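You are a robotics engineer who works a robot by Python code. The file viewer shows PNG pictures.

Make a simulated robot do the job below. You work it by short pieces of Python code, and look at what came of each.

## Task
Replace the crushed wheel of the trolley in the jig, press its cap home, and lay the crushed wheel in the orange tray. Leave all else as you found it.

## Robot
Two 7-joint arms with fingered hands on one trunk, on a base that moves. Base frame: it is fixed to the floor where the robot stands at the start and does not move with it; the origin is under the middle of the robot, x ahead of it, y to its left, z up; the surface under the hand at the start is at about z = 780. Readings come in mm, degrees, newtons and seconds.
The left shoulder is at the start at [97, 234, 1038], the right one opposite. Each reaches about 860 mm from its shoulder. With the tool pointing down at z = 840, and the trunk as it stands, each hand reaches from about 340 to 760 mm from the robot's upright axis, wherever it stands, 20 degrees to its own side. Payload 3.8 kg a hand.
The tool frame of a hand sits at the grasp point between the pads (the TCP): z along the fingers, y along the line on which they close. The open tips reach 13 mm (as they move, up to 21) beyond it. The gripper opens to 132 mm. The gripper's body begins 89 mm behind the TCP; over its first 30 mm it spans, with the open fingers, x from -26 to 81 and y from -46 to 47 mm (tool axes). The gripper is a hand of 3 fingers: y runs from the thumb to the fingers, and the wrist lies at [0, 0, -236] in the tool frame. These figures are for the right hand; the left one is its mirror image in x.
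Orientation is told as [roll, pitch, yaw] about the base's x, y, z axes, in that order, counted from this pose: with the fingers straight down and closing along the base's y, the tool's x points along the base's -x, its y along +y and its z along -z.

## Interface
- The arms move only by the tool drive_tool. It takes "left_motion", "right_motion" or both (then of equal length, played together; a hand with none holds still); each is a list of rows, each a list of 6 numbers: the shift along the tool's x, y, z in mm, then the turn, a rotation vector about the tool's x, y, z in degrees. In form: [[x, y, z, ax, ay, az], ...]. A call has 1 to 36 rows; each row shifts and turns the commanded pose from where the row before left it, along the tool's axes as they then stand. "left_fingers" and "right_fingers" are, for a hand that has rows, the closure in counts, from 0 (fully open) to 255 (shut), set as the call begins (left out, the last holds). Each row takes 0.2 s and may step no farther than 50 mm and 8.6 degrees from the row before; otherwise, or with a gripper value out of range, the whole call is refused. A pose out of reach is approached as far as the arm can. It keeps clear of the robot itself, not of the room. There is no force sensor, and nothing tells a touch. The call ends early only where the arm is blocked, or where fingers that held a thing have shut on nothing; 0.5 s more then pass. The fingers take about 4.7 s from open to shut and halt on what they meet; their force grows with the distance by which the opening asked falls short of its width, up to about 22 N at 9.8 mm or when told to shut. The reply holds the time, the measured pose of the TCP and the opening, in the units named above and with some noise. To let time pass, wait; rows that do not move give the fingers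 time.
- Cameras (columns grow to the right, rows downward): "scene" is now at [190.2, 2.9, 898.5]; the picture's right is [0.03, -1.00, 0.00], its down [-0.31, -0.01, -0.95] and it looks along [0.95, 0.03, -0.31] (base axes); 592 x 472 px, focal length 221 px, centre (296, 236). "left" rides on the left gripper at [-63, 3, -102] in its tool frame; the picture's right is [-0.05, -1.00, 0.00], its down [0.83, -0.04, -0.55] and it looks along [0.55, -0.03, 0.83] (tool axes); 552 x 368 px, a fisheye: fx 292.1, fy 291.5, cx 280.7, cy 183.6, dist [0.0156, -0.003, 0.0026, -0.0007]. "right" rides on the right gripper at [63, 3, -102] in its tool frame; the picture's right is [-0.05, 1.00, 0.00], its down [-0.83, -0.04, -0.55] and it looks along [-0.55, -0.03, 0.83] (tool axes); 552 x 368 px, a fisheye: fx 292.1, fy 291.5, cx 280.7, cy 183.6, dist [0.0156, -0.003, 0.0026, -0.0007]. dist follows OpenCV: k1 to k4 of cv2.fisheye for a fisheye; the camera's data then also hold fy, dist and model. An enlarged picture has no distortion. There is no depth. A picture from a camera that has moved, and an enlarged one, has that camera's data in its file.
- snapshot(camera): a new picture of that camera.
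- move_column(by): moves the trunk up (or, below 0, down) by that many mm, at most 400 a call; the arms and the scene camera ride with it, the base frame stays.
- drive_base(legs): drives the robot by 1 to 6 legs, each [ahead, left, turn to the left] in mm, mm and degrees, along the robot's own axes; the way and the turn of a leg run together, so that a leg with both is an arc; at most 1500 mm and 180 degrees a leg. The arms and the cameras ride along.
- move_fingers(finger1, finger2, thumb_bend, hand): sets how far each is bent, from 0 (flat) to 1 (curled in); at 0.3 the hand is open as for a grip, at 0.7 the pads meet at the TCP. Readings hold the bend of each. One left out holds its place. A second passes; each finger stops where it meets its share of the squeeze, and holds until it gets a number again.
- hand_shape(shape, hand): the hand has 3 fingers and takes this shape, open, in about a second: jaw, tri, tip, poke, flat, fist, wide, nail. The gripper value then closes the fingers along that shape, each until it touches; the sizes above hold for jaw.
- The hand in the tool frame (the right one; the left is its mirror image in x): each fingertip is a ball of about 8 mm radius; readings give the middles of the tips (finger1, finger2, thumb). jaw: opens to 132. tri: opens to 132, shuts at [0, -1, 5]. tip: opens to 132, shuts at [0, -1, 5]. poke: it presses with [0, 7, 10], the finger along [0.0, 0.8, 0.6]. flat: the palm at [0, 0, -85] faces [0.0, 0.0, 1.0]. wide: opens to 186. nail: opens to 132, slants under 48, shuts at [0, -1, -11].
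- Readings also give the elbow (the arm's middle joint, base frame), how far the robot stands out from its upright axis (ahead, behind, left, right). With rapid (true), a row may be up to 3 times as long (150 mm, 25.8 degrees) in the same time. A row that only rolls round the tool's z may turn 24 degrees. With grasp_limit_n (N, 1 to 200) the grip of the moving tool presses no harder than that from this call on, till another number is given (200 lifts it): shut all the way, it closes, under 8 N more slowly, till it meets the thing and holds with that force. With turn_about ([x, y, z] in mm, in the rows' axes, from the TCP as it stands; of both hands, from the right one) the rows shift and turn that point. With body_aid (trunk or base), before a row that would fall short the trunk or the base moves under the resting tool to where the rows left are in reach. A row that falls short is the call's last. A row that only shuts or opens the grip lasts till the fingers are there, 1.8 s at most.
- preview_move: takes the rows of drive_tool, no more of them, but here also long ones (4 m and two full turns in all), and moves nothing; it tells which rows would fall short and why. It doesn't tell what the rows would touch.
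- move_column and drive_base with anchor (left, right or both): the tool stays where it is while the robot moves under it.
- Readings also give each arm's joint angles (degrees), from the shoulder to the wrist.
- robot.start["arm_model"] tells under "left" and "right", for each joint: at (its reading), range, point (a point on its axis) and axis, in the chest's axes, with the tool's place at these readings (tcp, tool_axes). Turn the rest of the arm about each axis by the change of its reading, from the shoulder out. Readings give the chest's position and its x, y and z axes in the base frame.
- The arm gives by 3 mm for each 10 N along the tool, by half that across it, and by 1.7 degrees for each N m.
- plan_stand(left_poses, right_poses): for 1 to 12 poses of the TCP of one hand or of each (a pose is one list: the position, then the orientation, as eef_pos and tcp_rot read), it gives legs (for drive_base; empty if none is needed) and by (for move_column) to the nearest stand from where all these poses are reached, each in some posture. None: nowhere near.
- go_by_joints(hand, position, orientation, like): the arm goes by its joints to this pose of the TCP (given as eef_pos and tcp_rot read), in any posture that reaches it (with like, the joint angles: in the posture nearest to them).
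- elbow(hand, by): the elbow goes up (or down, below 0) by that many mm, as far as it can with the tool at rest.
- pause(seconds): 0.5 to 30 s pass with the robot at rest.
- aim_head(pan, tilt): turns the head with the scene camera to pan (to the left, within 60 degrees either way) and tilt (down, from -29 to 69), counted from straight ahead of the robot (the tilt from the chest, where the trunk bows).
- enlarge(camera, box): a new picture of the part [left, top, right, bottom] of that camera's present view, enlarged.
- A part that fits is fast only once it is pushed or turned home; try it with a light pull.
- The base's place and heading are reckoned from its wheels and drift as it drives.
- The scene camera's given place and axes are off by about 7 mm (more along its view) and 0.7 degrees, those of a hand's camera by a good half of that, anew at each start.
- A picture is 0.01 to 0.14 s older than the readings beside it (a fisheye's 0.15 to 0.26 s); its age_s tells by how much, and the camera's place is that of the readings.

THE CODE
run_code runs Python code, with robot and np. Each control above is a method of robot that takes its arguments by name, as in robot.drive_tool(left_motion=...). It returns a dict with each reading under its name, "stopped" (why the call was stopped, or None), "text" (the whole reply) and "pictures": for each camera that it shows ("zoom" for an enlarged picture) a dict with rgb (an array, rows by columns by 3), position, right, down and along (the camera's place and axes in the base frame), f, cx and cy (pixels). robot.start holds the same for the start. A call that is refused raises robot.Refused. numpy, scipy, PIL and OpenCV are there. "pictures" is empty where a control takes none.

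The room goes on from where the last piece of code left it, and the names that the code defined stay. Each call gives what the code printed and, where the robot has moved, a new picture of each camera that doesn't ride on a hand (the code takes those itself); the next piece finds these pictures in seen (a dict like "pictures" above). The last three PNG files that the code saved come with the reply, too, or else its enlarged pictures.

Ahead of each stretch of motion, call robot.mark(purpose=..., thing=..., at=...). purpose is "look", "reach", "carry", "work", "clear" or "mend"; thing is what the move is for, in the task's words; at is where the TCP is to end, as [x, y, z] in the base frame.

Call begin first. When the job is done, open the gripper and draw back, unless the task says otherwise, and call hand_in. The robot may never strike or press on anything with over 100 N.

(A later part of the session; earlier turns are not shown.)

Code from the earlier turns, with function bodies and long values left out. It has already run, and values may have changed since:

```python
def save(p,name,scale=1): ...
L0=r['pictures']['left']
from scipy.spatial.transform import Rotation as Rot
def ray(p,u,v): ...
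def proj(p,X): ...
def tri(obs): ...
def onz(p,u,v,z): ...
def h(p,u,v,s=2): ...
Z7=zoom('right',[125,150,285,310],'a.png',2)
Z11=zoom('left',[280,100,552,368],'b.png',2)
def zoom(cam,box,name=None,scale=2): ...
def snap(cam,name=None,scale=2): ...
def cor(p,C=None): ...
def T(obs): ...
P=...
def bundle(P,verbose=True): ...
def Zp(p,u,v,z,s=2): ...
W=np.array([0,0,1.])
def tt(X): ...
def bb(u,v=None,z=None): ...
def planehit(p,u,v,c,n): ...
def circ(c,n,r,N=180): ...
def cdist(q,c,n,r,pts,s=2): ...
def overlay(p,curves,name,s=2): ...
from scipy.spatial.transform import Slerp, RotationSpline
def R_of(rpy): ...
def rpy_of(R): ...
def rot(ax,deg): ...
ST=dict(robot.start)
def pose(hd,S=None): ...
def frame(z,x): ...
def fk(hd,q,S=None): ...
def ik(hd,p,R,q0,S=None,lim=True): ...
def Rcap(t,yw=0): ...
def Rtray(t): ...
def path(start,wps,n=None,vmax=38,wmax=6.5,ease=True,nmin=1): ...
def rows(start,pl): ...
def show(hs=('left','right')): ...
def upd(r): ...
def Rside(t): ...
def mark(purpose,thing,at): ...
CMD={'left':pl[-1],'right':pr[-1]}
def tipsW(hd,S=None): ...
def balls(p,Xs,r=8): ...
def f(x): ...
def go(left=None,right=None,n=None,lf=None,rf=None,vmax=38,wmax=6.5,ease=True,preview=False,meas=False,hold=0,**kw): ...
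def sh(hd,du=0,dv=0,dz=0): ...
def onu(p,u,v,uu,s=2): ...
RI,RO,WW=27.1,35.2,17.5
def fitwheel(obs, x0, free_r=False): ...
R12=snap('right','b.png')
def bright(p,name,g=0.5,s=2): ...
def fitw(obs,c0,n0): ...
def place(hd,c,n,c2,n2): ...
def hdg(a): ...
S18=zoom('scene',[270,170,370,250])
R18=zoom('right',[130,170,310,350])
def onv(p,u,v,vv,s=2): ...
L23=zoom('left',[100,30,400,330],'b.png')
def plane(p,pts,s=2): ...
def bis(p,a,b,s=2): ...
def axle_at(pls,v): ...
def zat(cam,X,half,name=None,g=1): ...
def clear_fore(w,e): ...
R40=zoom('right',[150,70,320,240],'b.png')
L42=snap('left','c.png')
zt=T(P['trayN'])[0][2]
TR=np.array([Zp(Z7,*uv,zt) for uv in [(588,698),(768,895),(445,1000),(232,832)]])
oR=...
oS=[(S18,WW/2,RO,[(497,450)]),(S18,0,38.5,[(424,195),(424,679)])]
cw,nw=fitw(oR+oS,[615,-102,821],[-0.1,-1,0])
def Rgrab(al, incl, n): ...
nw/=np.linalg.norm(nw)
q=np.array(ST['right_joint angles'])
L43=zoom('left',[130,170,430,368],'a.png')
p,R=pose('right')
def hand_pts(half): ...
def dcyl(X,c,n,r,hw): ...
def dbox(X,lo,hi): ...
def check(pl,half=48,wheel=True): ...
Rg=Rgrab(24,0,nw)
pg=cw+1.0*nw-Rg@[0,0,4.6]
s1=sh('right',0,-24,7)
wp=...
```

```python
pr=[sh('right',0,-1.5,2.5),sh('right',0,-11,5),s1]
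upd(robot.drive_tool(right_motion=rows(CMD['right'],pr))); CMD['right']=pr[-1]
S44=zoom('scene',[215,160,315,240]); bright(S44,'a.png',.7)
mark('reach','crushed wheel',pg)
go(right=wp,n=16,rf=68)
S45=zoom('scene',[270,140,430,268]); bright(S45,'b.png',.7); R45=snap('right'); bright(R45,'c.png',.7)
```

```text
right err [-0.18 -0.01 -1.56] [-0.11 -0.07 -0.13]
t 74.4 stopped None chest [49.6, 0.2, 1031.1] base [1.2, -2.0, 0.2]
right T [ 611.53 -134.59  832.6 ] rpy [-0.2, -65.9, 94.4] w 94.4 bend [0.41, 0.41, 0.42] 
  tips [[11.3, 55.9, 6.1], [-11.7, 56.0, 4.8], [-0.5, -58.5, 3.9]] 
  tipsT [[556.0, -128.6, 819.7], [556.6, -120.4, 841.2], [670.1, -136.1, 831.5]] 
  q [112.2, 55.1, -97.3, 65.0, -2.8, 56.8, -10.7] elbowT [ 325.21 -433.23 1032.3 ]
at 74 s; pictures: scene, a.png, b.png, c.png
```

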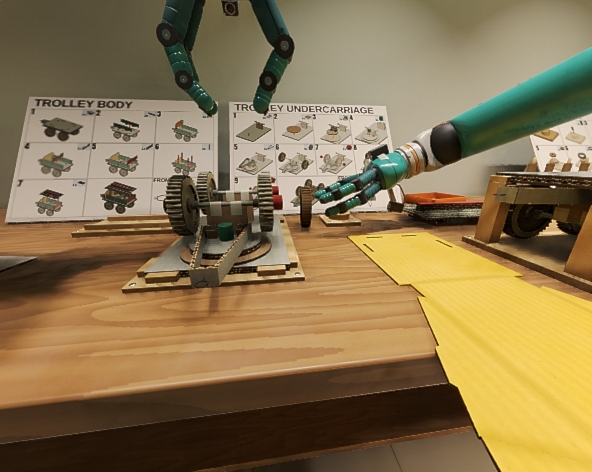

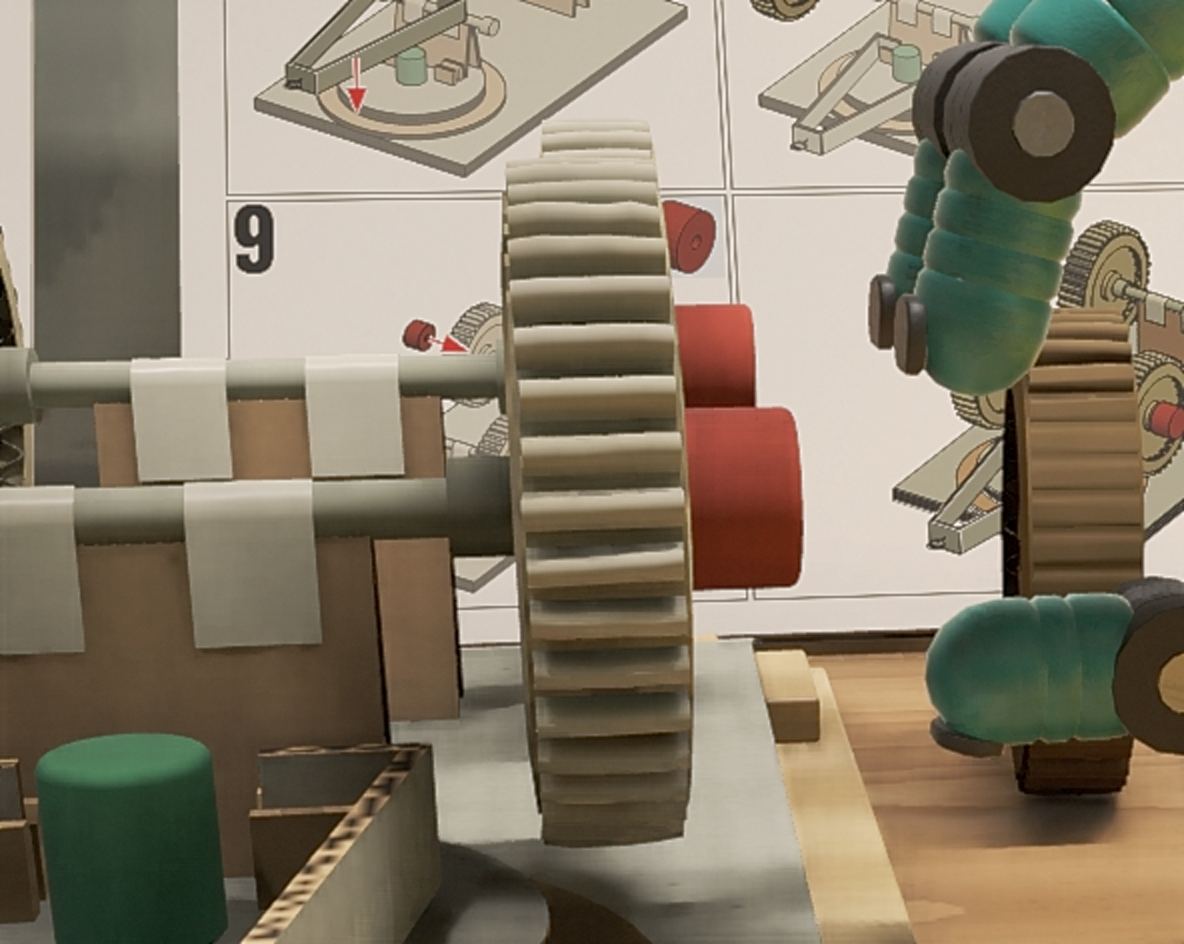

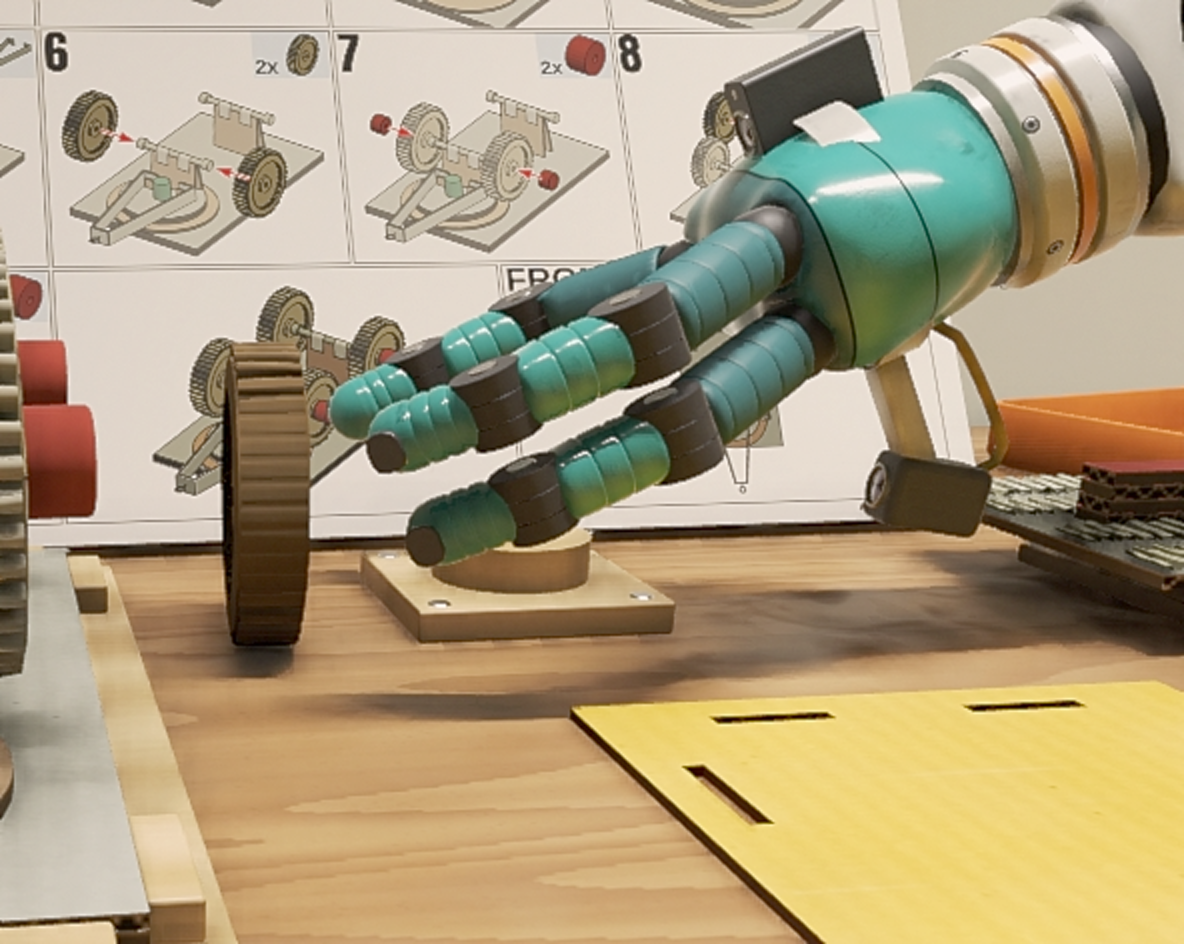

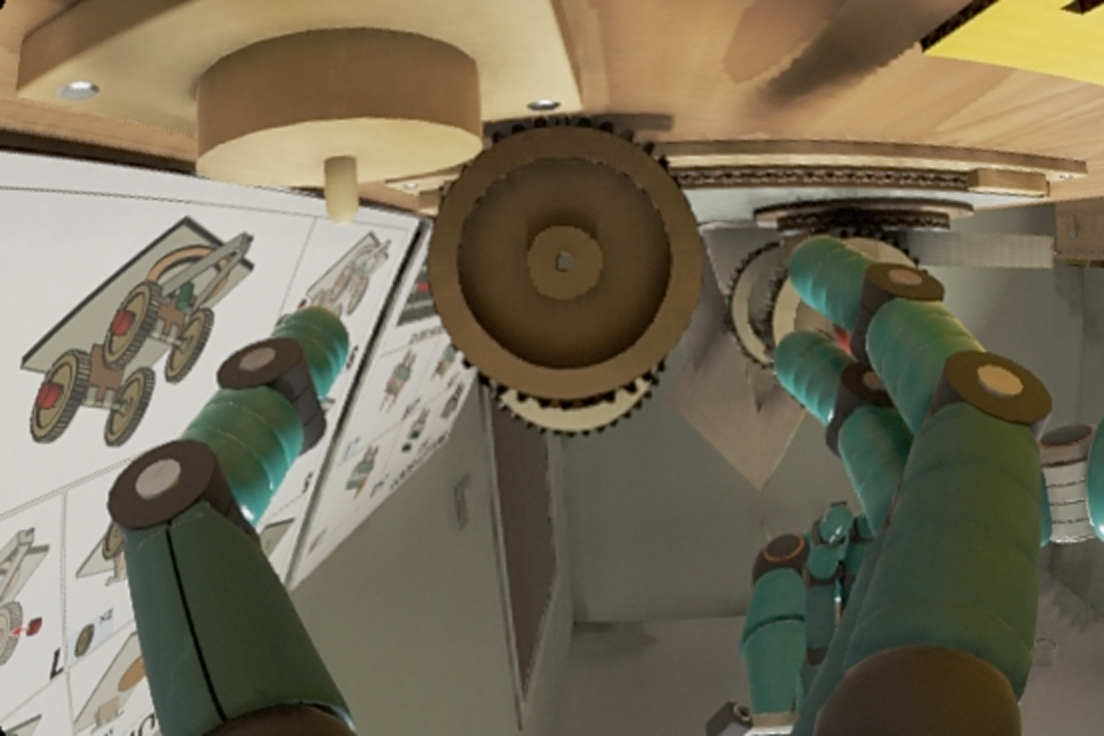

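```python
oR=[(R45,WW/2,RI,[(459,260),(565,157),(671,262),(565,368)]),(R45,WW/2,RO,[(429,262),(702,262),(565,399),(565,126)]),(R45,6.5,0,[(564,262)])]
oS=[(S45,WW/2,RO,[(310,490)]),(S45,0,38.5,[(267,342),(266,645)])]
c2,n2=fitw(oR+oS,[615,-102,821],[-0.1,-1,0])
d=tt(c2-cw); print(d)
go(right=[(pg+bb(d[0],0,1.5),Rg)],n=6,rf=80)
S46=zoom('scene',[270,165,390,261]); bright(S46,'a.png',.7); R46=snap('right'); bright(R46,'b.png',.7)
```

```text
centre [614.68 -99.25 819.24] n [-0.073, -0.997, -0.01] res 4.6
[-0.06  1.02 -0.03]
right err [ 0.35 -0.34 -0.04] [-0.1   0.05 -0.05]
t 76.1 stopped None chest [49.5, 0.2, 1031.1] base [1.2, -2.0, 0.2]
right T [ 614.57 -105.8   822.6 ] rpy [0.1, -65.9, 94.2] w 88.8 bend [0.43, 0.43, 0.44] 
  tips [[12.1, 53.6, 4.7], [-11.5, 52.8, 5.2], [0.0, -53.7, 3.5]] 
  tipsT [[561.1, -101.7, 809.7], [562.8, -91.7, 831.0], [668.3, -107.4, 821.1]] 
  q [111.6, 52.0, -96.8, 65.1, -3.2, 53.6, -10.2] elbowT [ 333.25 -415.91 1024.2 ]
at 76 s; pictures: scene, a.png, b.png
```

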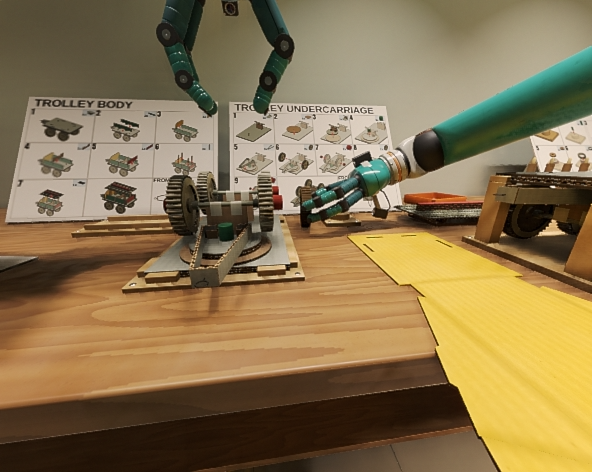

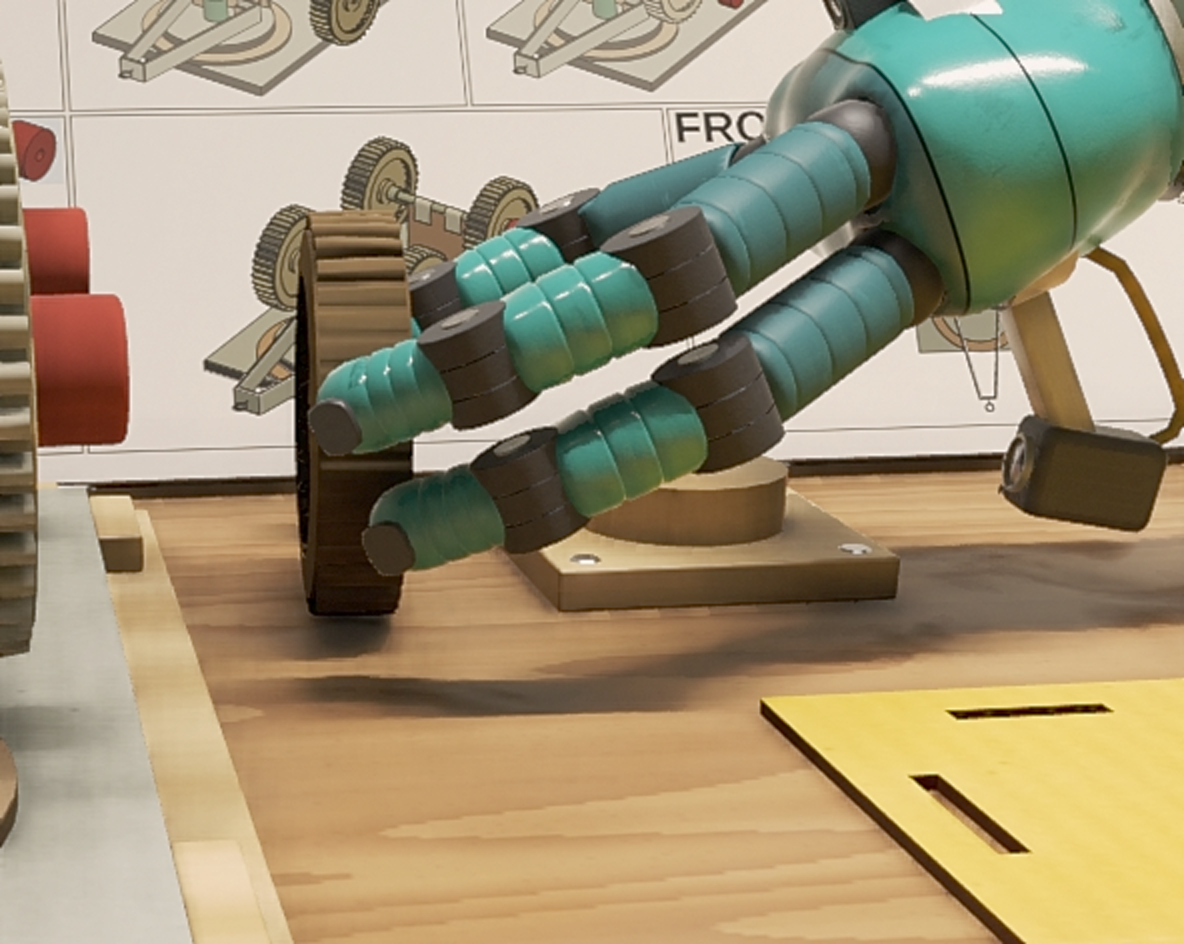

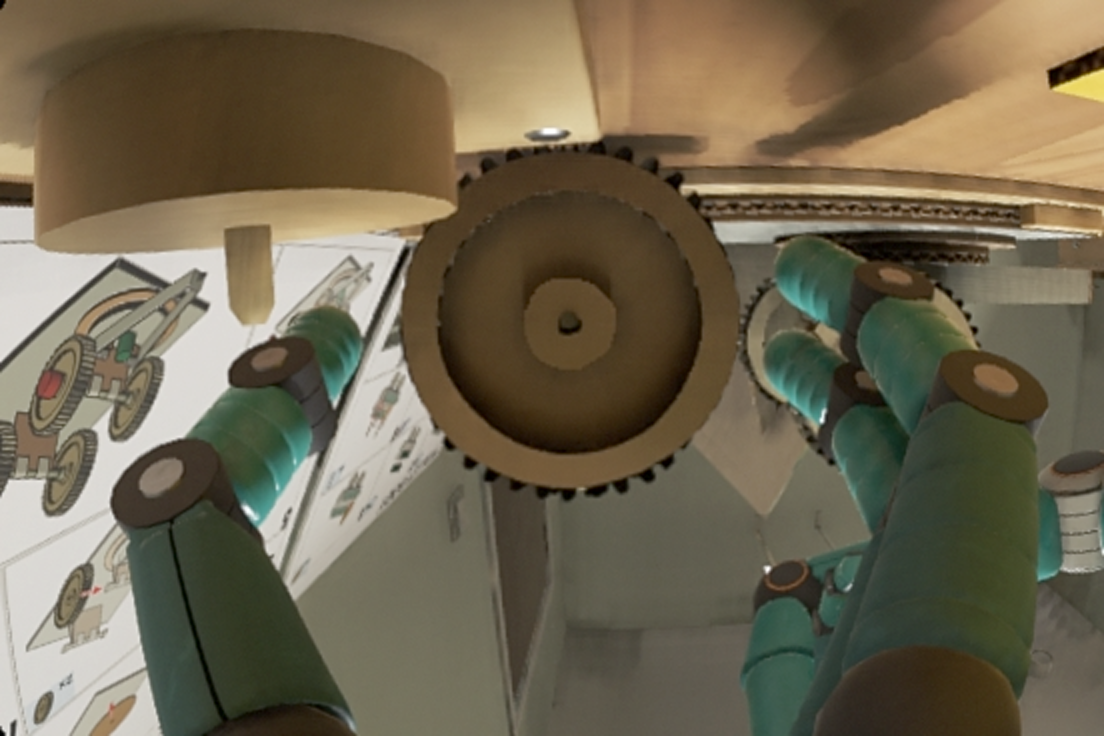

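```python
go(right=[sh('right',0,0.9,0)],n=1,hold=2,rf=134,grasp_limit_n=10)
S47=zoom('scene',[270,165,390,261]); bright(S47,'a.png',.7); R47=zoom('right',[160,40,410,290]); bright(R47,'b.png',.7)
```

```text
right err [ 0.07 -0.48 -0.34] [-0.1   0.05 -0.05]
t 77.4 stopped None chest [49.5, 0.2, 1031.1] base [1.2, -2.0, 0.2]
right T [ 614.29 -105.04  822.3 ] rpy [0.1, -65.9, 94.2] w 71.3 bend [0.49, 0.5, 0.48] 
  tips [[12.0, 41.7, 4.8], [-11.8, 40.4, 4.6], [0.4, -46.7, 3.7]] 
  tipsT [[572.7, -101.8, 809.4], [574.9, -92.5, 831.2], [661.1, -106.0, 820.4]] 
  q [111.7, 51.9, -96.8, 65.1, -3.2, 53.5, -10.2] elbowT [ 332.98 -418.1  1024.  ]
at 77 s; pictures: scene, a.png, b.png
```

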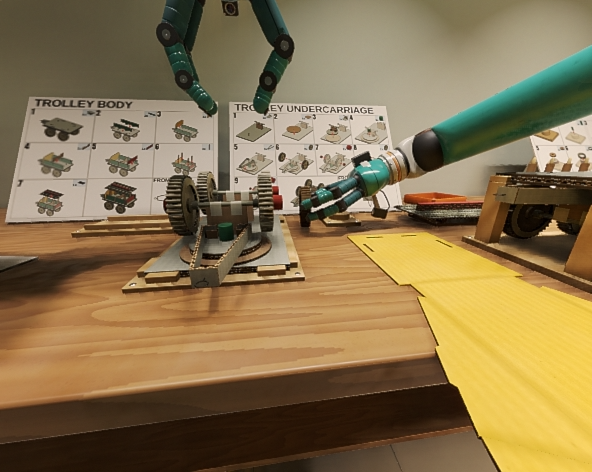

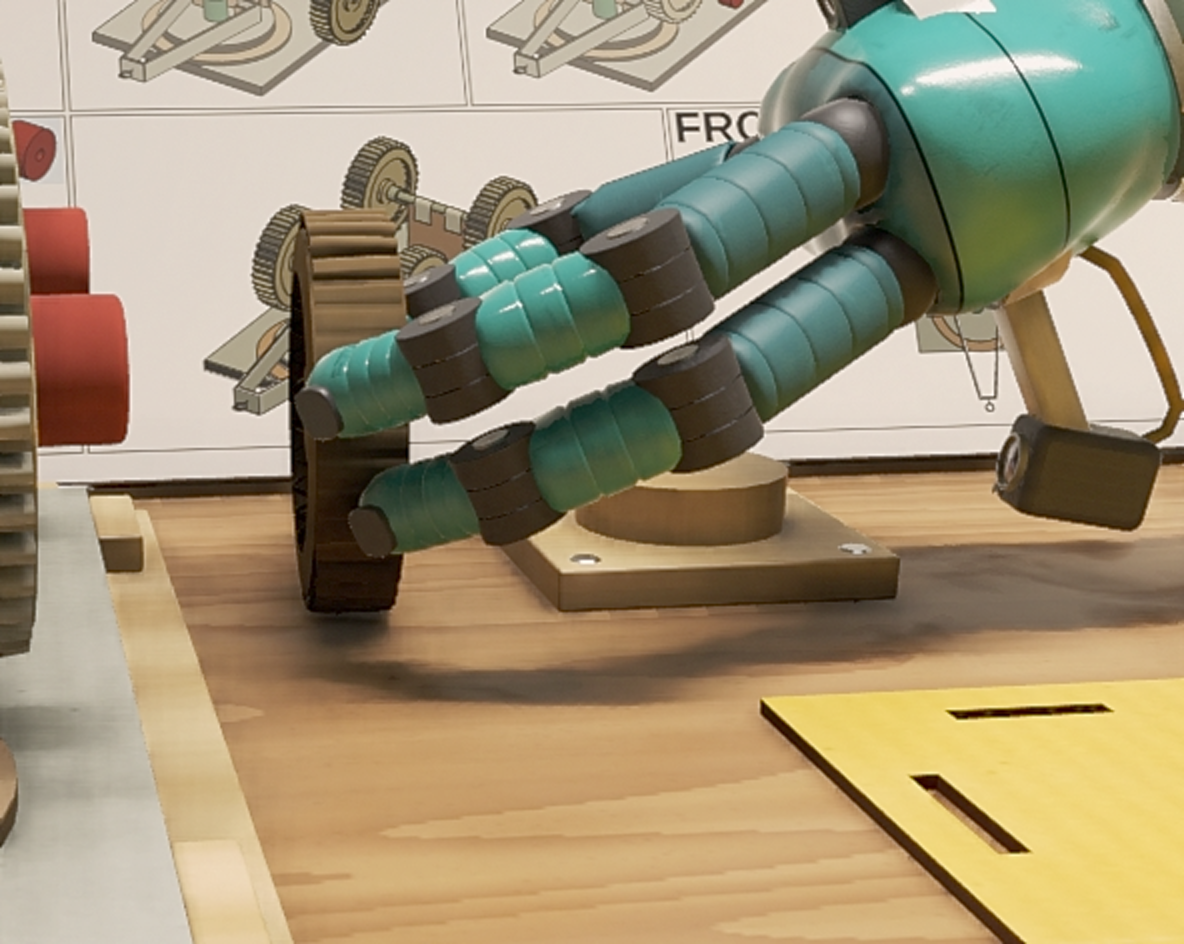

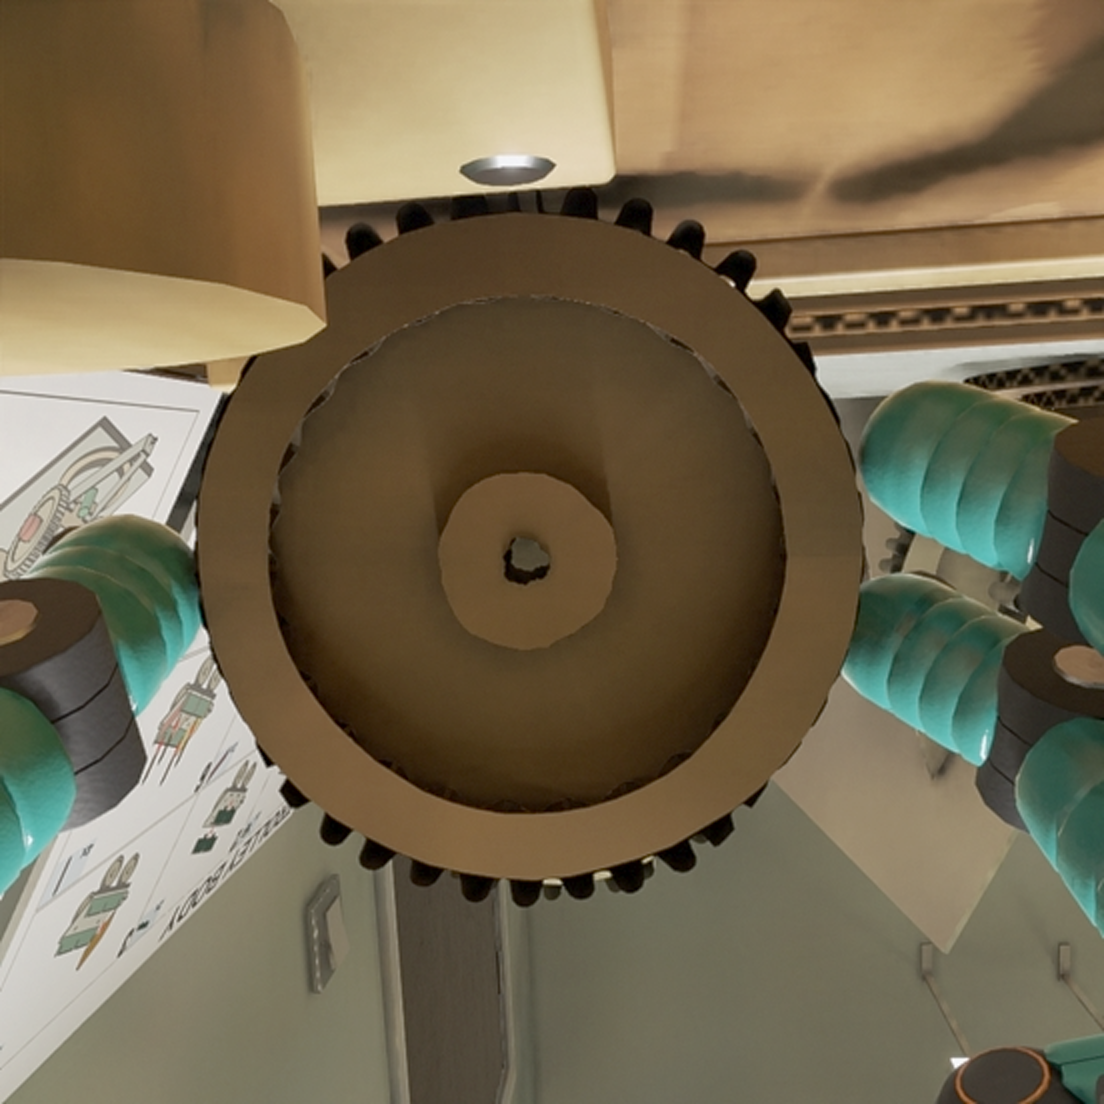

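```python
def hd_(a): return np.array([np.cos(np.radians(a)),np.sin(np.radians(a)),0])
def Rlay(lam,head=24): return frame(hd_(head)*np.sin(np.radians(lam))-W*np.cos(np.radians(lam)),hd_(head))
def moved(a,b,th):
    S=dict(ST); Rz=rot(W,th); S['chest position']=Rz@np.array(ST['chest position'])+[a,b,0]; S['chest axes']=(Rz@np.array(ST['chest axes']).T).T; return S
tc=TR.mean(0)
wp=[sh('right',0,-4,35),(np.array([680,-230,900.]),Rlay(12,-10))]
pl=path(CMD['right'],wp,22); check(pl[::2]+[pl[-1]],36)
q=np.array(ST['right_joint angles'])
for p,R in pl: q,e,pts=ik('right',p,R,q)
for k in (0.33,0.66,1): S=moved(30*k*k,-110*k,30*k); q,e,pts=ik('right',*pl[-1],q,S); print(q,round(e,1),pts[3])
for p,R in path(pl[-1],[(np.r_[tc[:2],850],Rlay(12)),(np.r_[tc[:2],806],Rlay(12))],6): q,e,pts=ik('right',p,R,q,S); print(p,q,round(e,1),pts[3])
print(robot.plan_stand(right_poses=[[float(tc[0]),float(tc[1]),z]+list(map(float,rpy_of(Rlay(12)))) for z in (850,806)])['text'])
go(right=wp,n=22,preview=True)
```

```text
[ 614. -105.  827.] wheel -3 peg 31 table 14 trolley 34 t2 67 roof 54 fore 68 ik 0 [112.  52. -97.  65.  -3.  54. -10.]
[ 614. -109.  858.] wheel 3 peg 45 table 44 trolley 37 t2 79 roof 52 fore 92 ik 0 [114.  54. -96.  67.  -5.  54.  -6.]
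[ 614. -119.  868.] wheel 12 peg 60 table 59 trolley 52 t2 112 roof 55 fore 123 ik 0 [118.  53. -95.  63. -14.  61.  -6.]
[ 615. -136.  878.] wheel 32 peg 55 table 66 trolley 66 t2 135 roof 74 fore 155 ik 0 [121.  51. -94.  58. -23.  69.  -8.]
[ 617. -156.  885.] wheel 45 peg 53 table 72 trolley 80 t2 130 roof 101 fore 182 ik 0 [124.  49. -94.  54. -32.  76. -12.]
[ 619. -181.  891.] wheel 59 peg 60 table 79 trolley 99 t2 113 roof 102 fore 203 ik 0 [127.  49. -93.  52. -41.  81. -18.]
[ 621. -210.  895.] wheel 78 peg 77 table 85 trolley 122 t2 102 roof 81 fore 219 ik 0 [129.  49. -93.  53. -49.  84. -24.]
[ 624. -243.  898.] wheel 102 peg 82 table 91 trolley 148 t2 90 roof 60 fore 228 ik 0 [130.  51. -93.  56. -58.  84. -30.]
[ 628. -281.  899.] wheel 132 peg 91 table 97 trolley 172 t2 88 roof 57 fore 236 ik 0 [131.  54. -93.  61. -68.  83. -36.]
[ 631. -317.  900.] wheel 154 peg 107 table 99 trolley 195 t2 96 roof 59 fore 239 ik 0 [131.  58. -94.  66. -75.  81. -41.]
[ 633. -336.  900.] wheel 165 peg 119 table 100 trolley 208 t2 100 roof 60 fore 240 ik 0 [131.  60. -94.  69. -79.  80. -43.]
[ 633. -338.  900.] wheel 166 peg 120 table 101 trolley 210 t2 101 roof 61 fore 240 ik 0 [131.  60. -94.  70. -80.  80. -43.]
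[131.09  74.52 -94.57  83.43 -82.02  80.64 -33.93] 0.0 [ 401.4  -412.18 1135.39]
[131.18  88.55 -94.94  95.87 -83.94  82.32 -25.67] 0.0 [ 431.39 -443.48 1134.98]
[131.48 102.92 -94.87 107.68 -85.53  85.11 -18.07] 0.0 [ 463.92 -468.99 1128.84]
[ 711.03 -253.74  899.53] [130.49 103.29 -95.73 100.59 -85.05  83.34 -28.85] 0.0 [ 463.   -470.82 1126.97]
[ 780.99 -307.27  893.89] [127.57 100.55 -97.97  80.7  -81.07  78.93 -55.16] 0.0 [ 473.82 -459.67 1123.13]
[ 831.47 -345.89  882.06] [ 123.78   94.59 -100.09   60.66  -73.82   75.97  -79.05] 0.0 [ 494.85 -433.88 1115.54]
[ 859.8  -367.56  864.3 ] [ 119.13   88.04 -101.77   43.68  -65.26   74.98  -99.5 ] 0.0 [ 515.07 -405.04 1100.57]
[ 865.07 -371.6   832.47] [ 114.64   85.61 -103.37   39.45  -59.4    71.88 -108.74] 0.0 [ 522.01 -396.86 1085.3 ]
[ 865.07 -371.6   806.  ] [ 111.71   84.93 -104.5    40.02  -56.88   68.42 -109.15] 0.0 [ 523.72 -396.47 1075.73]
legs: [[225.0, -300.0, 0.0], [0.0, 0.0, 15.0]]
by: 100.0
22 every row is in reach
right fingertips at the last pose, as now bent (base frame): [[685.0, -273.0, 898.0], [662.0, -268.0, 893.0], [689.0, -183.0, 896.0]]
at 77 s; pictures: scene
```

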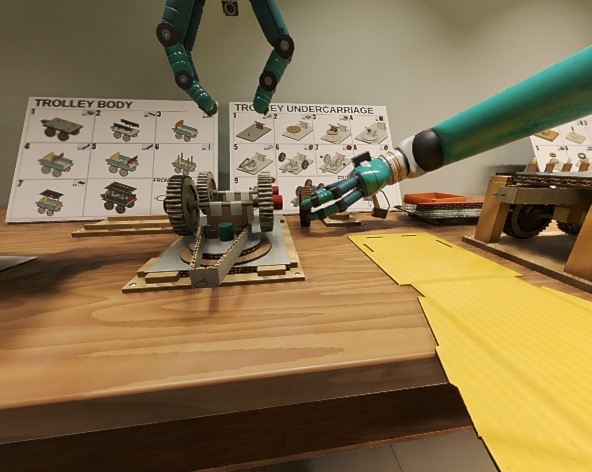

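```python
print(wp)
print(pose('right'), CMD['right'])
print(pose('left'), CMD['left'])
print([k for k in ST.keys()])
print(TR, tc)
p=snap('right','r0.png'); s=snap('scene','s0.png')
```

```text
[(array([623.71,  -6.78, 857.64]), array([[ 0.03, -1.  , -0.07],
       [-0.41, -0.08,  0.91],
       [-0.91,  0.  , -0.41]])), (array([ 680., -230.,  900.]), array([[ 0.96, -0.17,  0.2 ],
       [-0.17, -0.98, -0.04],
       [ 0.21,  0.  , -0.98]]))]
(array([623.2,  -3.3, 822.3]), array([[ 0.03, -1.  , -0.07],
       [-0.41, -0.07,  0.91],
       [-0.91,  0.  , -0.41]])) (array([623.05,  -2.83, 822.64]), array([[ 0.03, -1.  , -0.07],
       [-0.41, -0.08,  0.91],
       [-0.91,  0.  , -0.41]]))
(array([467.8,  79.5, 962.6]), array([[-0.99, -0.17,  0.  ],
       [-0.17,  0.99,  0.  ],
       [-0.  ,  0.  , -1.  ]])) (array([468.62,  77.58, 965.  ]), array([[-0.99, -0.16,  0.  ],
       [-0.16,  0.99, -0.  ],
       [-0.  , -0.  , -1.  ]]))
['stopped', 'text', 't', 'left_eef_pos', 'left_tcp_rot', 'left_grip_width', 'left_shape', 'left_bend', 'left_fingertips', 'left_joint angles', 'left_elbow', 'right_eef_pos', 'right_tcp_rot', 'right_grip_width', 'right_shape', 'right_bend', 'right_fingertips', 'right_joint angles', 'right_elbow', 'trunk travel left (down, up)', 'robot x, y, heading', 'stands out', 'chest position', 'chest axes', 'head pan, tilt', 'pictures', 'arm_model', "left joints allow a turn about the tool's z of", "right joints allow a turn about the tool's z of", 'stopped in row 9 (left hand)']
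[[ 792.11 -330.81  810.45]
 [ 885.04 -292.83  810.45]
 [ 936.47 -409.77  810.45]
 [ 846.66 -452.97  810.45]] [ 865.07 -371.6   810.45]
at 77 s; pictures: r0.png, s0.png
```

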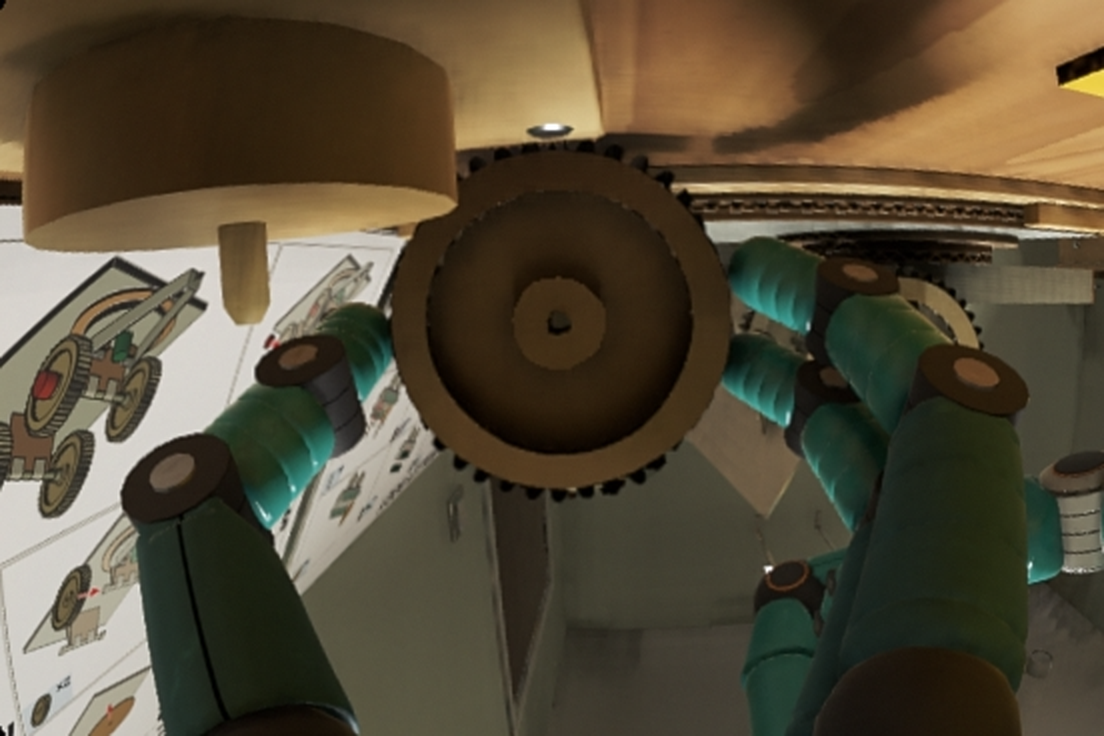

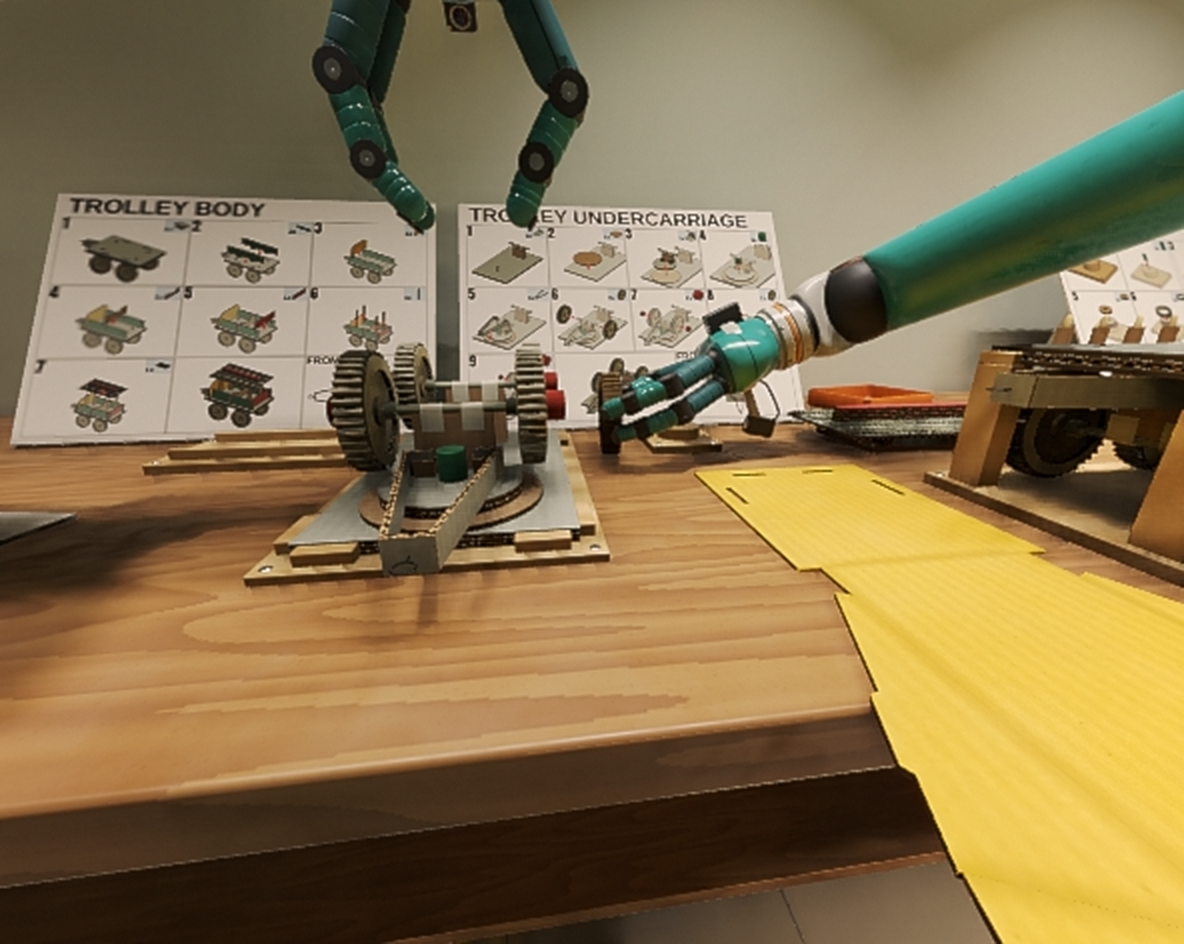

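```python
mark('carry','crushed wheel',[865,-372,806])
r=go(right=wp,n=22)
p=snap('right','r1.png')
```

```text
right err [0.48 1.04 1.4 ] [-0.07 -0.19 -0.2 ]
t 82.1 stopped None chest [49.5, 0.2, 1031.0] base [1.2, -2.0, 0.2]
right T [ 633.78 -336.94  901.4 ] rpy [0.0, 12.2, 169.8] w 71.2 bend [0.5, 0.5, 0.48] 
  tips [[12.0, 41.7, 4.8], [-11.8, 40.4, 4.6], [0.4, -46.7, 3.7]] 
  tipsT [[631.8, -380.5, 899.2], [610.3, -371.5, 894.4], [650.6, -293.3, 897.9]] 
  q [144.9, 56.9, -120.2, 69.7, -62.8, 68.3, -46.8] elbowT [ 302.93 -402.48 1179.6 ]
at 82 s; pictures: scene, r1.png
```

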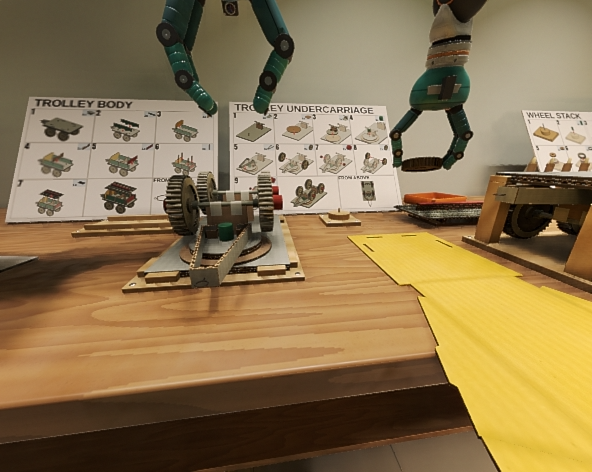

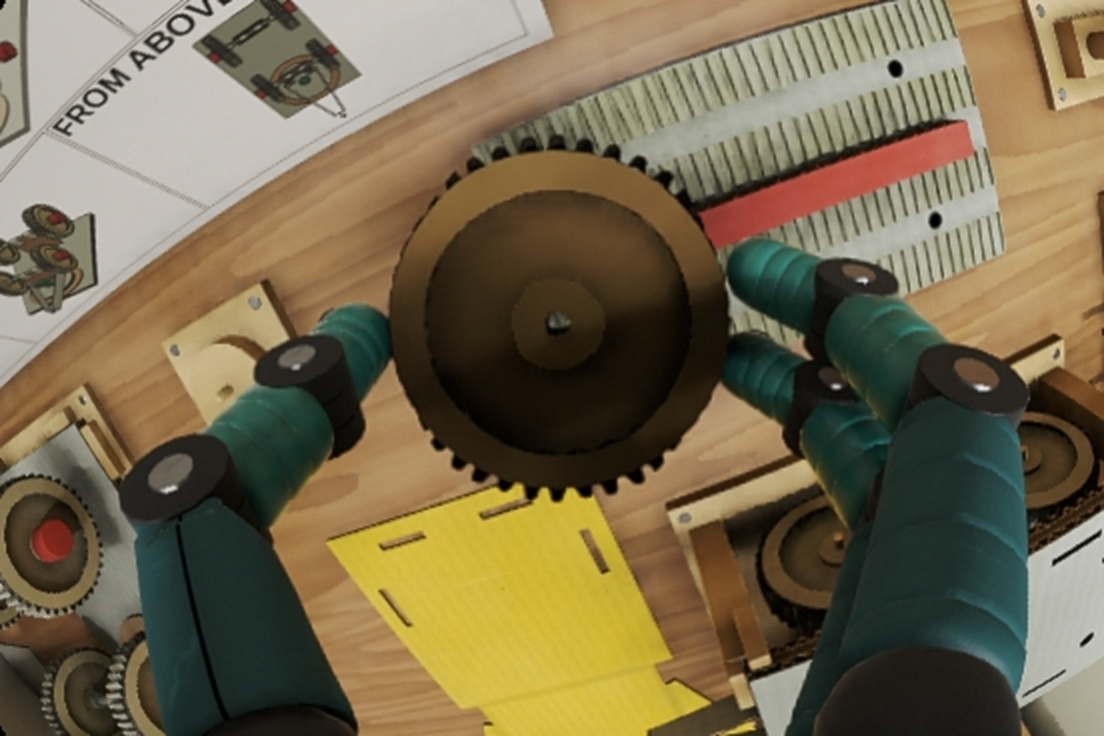

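```python
show(['left']); print(ST['stands out'], ST['trunk travel left (down, up)'], ST['left_elbow'], ST['right_elbow'])
def ride(X,a=30,b=-110,th=30):
    X=np.array(X,float); return Rot.from_euler('z',th,degrees=True).apply(X-[1.2,-2,0])+[a,b,0]
pl_,Rl_=pose('left')
print('left tcp',ride(pl_),'elbow',ride(ST['left_elbow']),'wrist',ride(pl_+Rl_@[0,0,-236]))
go(right=[(np.array([865,-372,860.]),Rlay(12)),(np.array([865,-372,806.]),Rlay(12))],n=12,preview=True)
```

```text
t 82.1 stopped None chest [49.5, 0.2, 1031.0] base [1.2, -2.0, 0.2]
left T [474.5    2.03 962.7 ] rpy [0.2, -0.1, 9.5] w 39.4 bend [0.58, 0.59, 0.58] 
  tips [[-12.4, 26.4, 4.9], [11.6, 26.8, 5.0], [-0.1, -28.5, 3.2]] 
  tipsT [[486.9, 28.5, 957.9], [462.9, 28.8, 957.8], [474.7, -26.5, 959.4]] 
  q [133.5, 58.2, -73.6, 103.4, -69.0, 97.6, -3.5] elbowT [ 428.22  291.88 1147.8 ]
[739.0, 282.0, 419.0, 428.0] [-332.0, 150.0] [374.8, 357.9, 1147.8] [364.6, -347.6, 1179.6]
left tcp [393.34 193.88 962.7 ] elbow [ 173.6   388.48 1147.8 ] wrist [ 393.54  192.98 1198.7 ]
12 right hand would fall short: row 4, 5, 6, 7, 8 (row 4: the arm is stretched; short by 28.0 mm and 3.0 degrees; no clear posture reaches the last pose from here; it does with the base 200.0 mm ahead and 0.0 to the left; with body_aid the robot looks for a place from which the rows are in reach)
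right fingertips at the last pose, as now bent (base frame): [[893.0, -405.0, 805.0], [871.0, -414.0, 800.0], [846.0, -329.0, 803.0]]
at 82 s; pictures: scene
```

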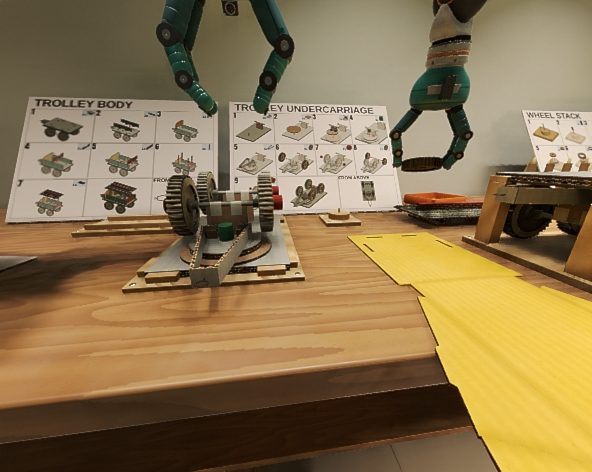

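```python
p=snap('left','l1.png')
import glob,os
print([ (f,) for f in sorted(glob.glob('*.png'),key=os.path.getmtime)][-30:]); print(os.getcwd())
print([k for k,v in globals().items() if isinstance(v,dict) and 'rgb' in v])
```

```text
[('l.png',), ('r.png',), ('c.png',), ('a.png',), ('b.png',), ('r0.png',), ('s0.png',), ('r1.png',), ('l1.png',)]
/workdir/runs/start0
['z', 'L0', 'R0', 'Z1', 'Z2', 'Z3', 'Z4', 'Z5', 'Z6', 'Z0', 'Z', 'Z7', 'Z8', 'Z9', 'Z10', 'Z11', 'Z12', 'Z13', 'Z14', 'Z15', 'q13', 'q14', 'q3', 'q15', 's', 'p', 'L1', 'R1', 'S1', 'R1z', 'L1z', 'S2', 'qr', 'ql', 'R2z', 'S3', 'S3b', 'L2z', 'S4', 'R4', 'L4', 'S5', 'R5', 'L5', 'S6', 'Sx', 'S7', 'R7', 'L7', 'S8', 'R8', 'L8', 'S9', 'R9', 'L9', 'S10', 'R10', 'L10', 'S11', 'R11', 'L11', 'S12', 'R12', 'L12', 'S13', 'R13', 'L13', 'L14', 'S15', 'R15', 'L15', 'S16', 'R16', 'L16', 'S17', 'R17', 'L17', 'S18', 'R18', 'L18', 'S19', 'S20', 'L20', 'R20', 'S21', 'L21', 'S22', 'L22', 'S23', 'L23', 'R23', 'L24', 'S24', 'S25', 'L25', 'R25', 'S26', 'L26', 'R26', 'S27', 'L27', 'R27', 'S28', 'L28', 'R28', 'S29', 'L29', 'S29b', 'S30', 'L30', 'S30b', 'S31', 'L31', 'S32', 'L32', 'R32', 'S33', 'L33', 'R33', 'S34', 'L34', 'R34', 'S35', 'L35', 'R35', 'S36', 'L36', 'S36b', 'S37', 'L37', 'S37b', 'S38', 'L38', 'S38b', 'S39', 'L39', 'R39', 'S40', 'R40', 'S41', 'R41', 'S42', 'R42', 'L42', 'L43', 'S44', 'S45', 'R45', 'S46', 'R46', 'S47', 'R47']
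at 82 s; pictures: l1.png
```

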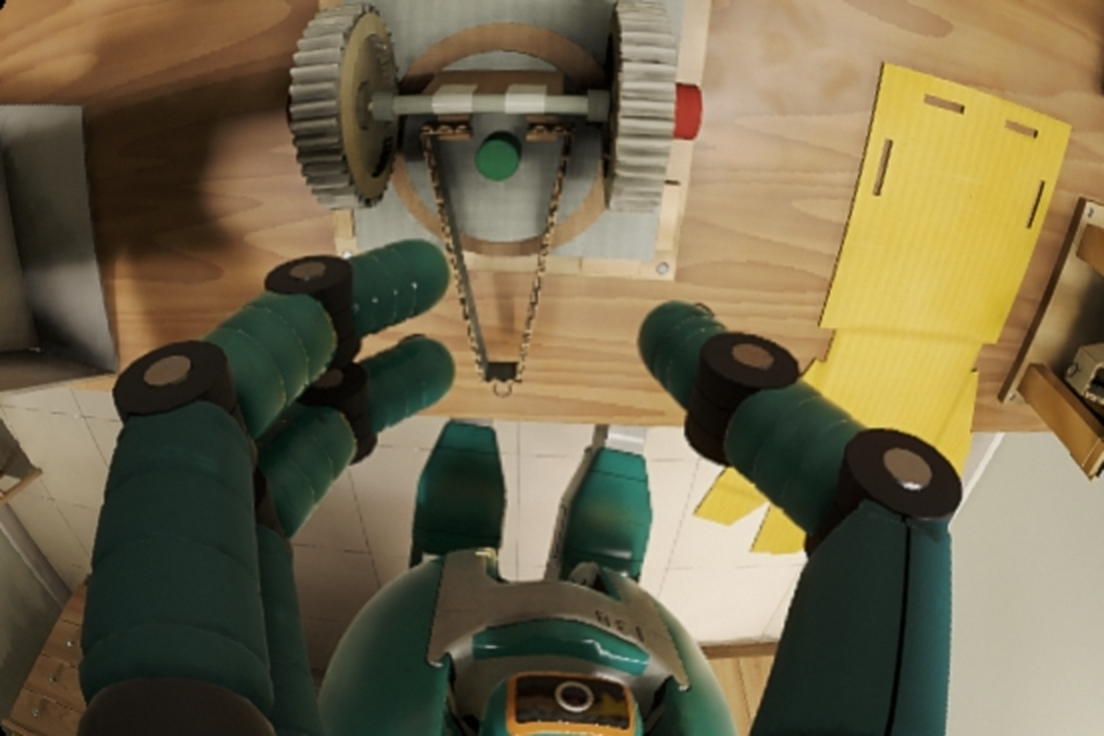

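```python
bright(R47,'a.png',0.6); bright(R40,'b.png',0.6); bright(L0,'c.png',0.7)
for q in (R47,R40,L0): print(q['position'],q['along'])
```

```text
[ 629.1 -120.6  806.3] [-0.05  0.99  0.16]
[466.2 -64.7 889.2] [ 0.37  0.9  -0.21]
[ 487.2  224.9 1134.1] [-0.55 -0.03 -0.83]
at 82 s; pictures: a.png, b.png, c.png
```

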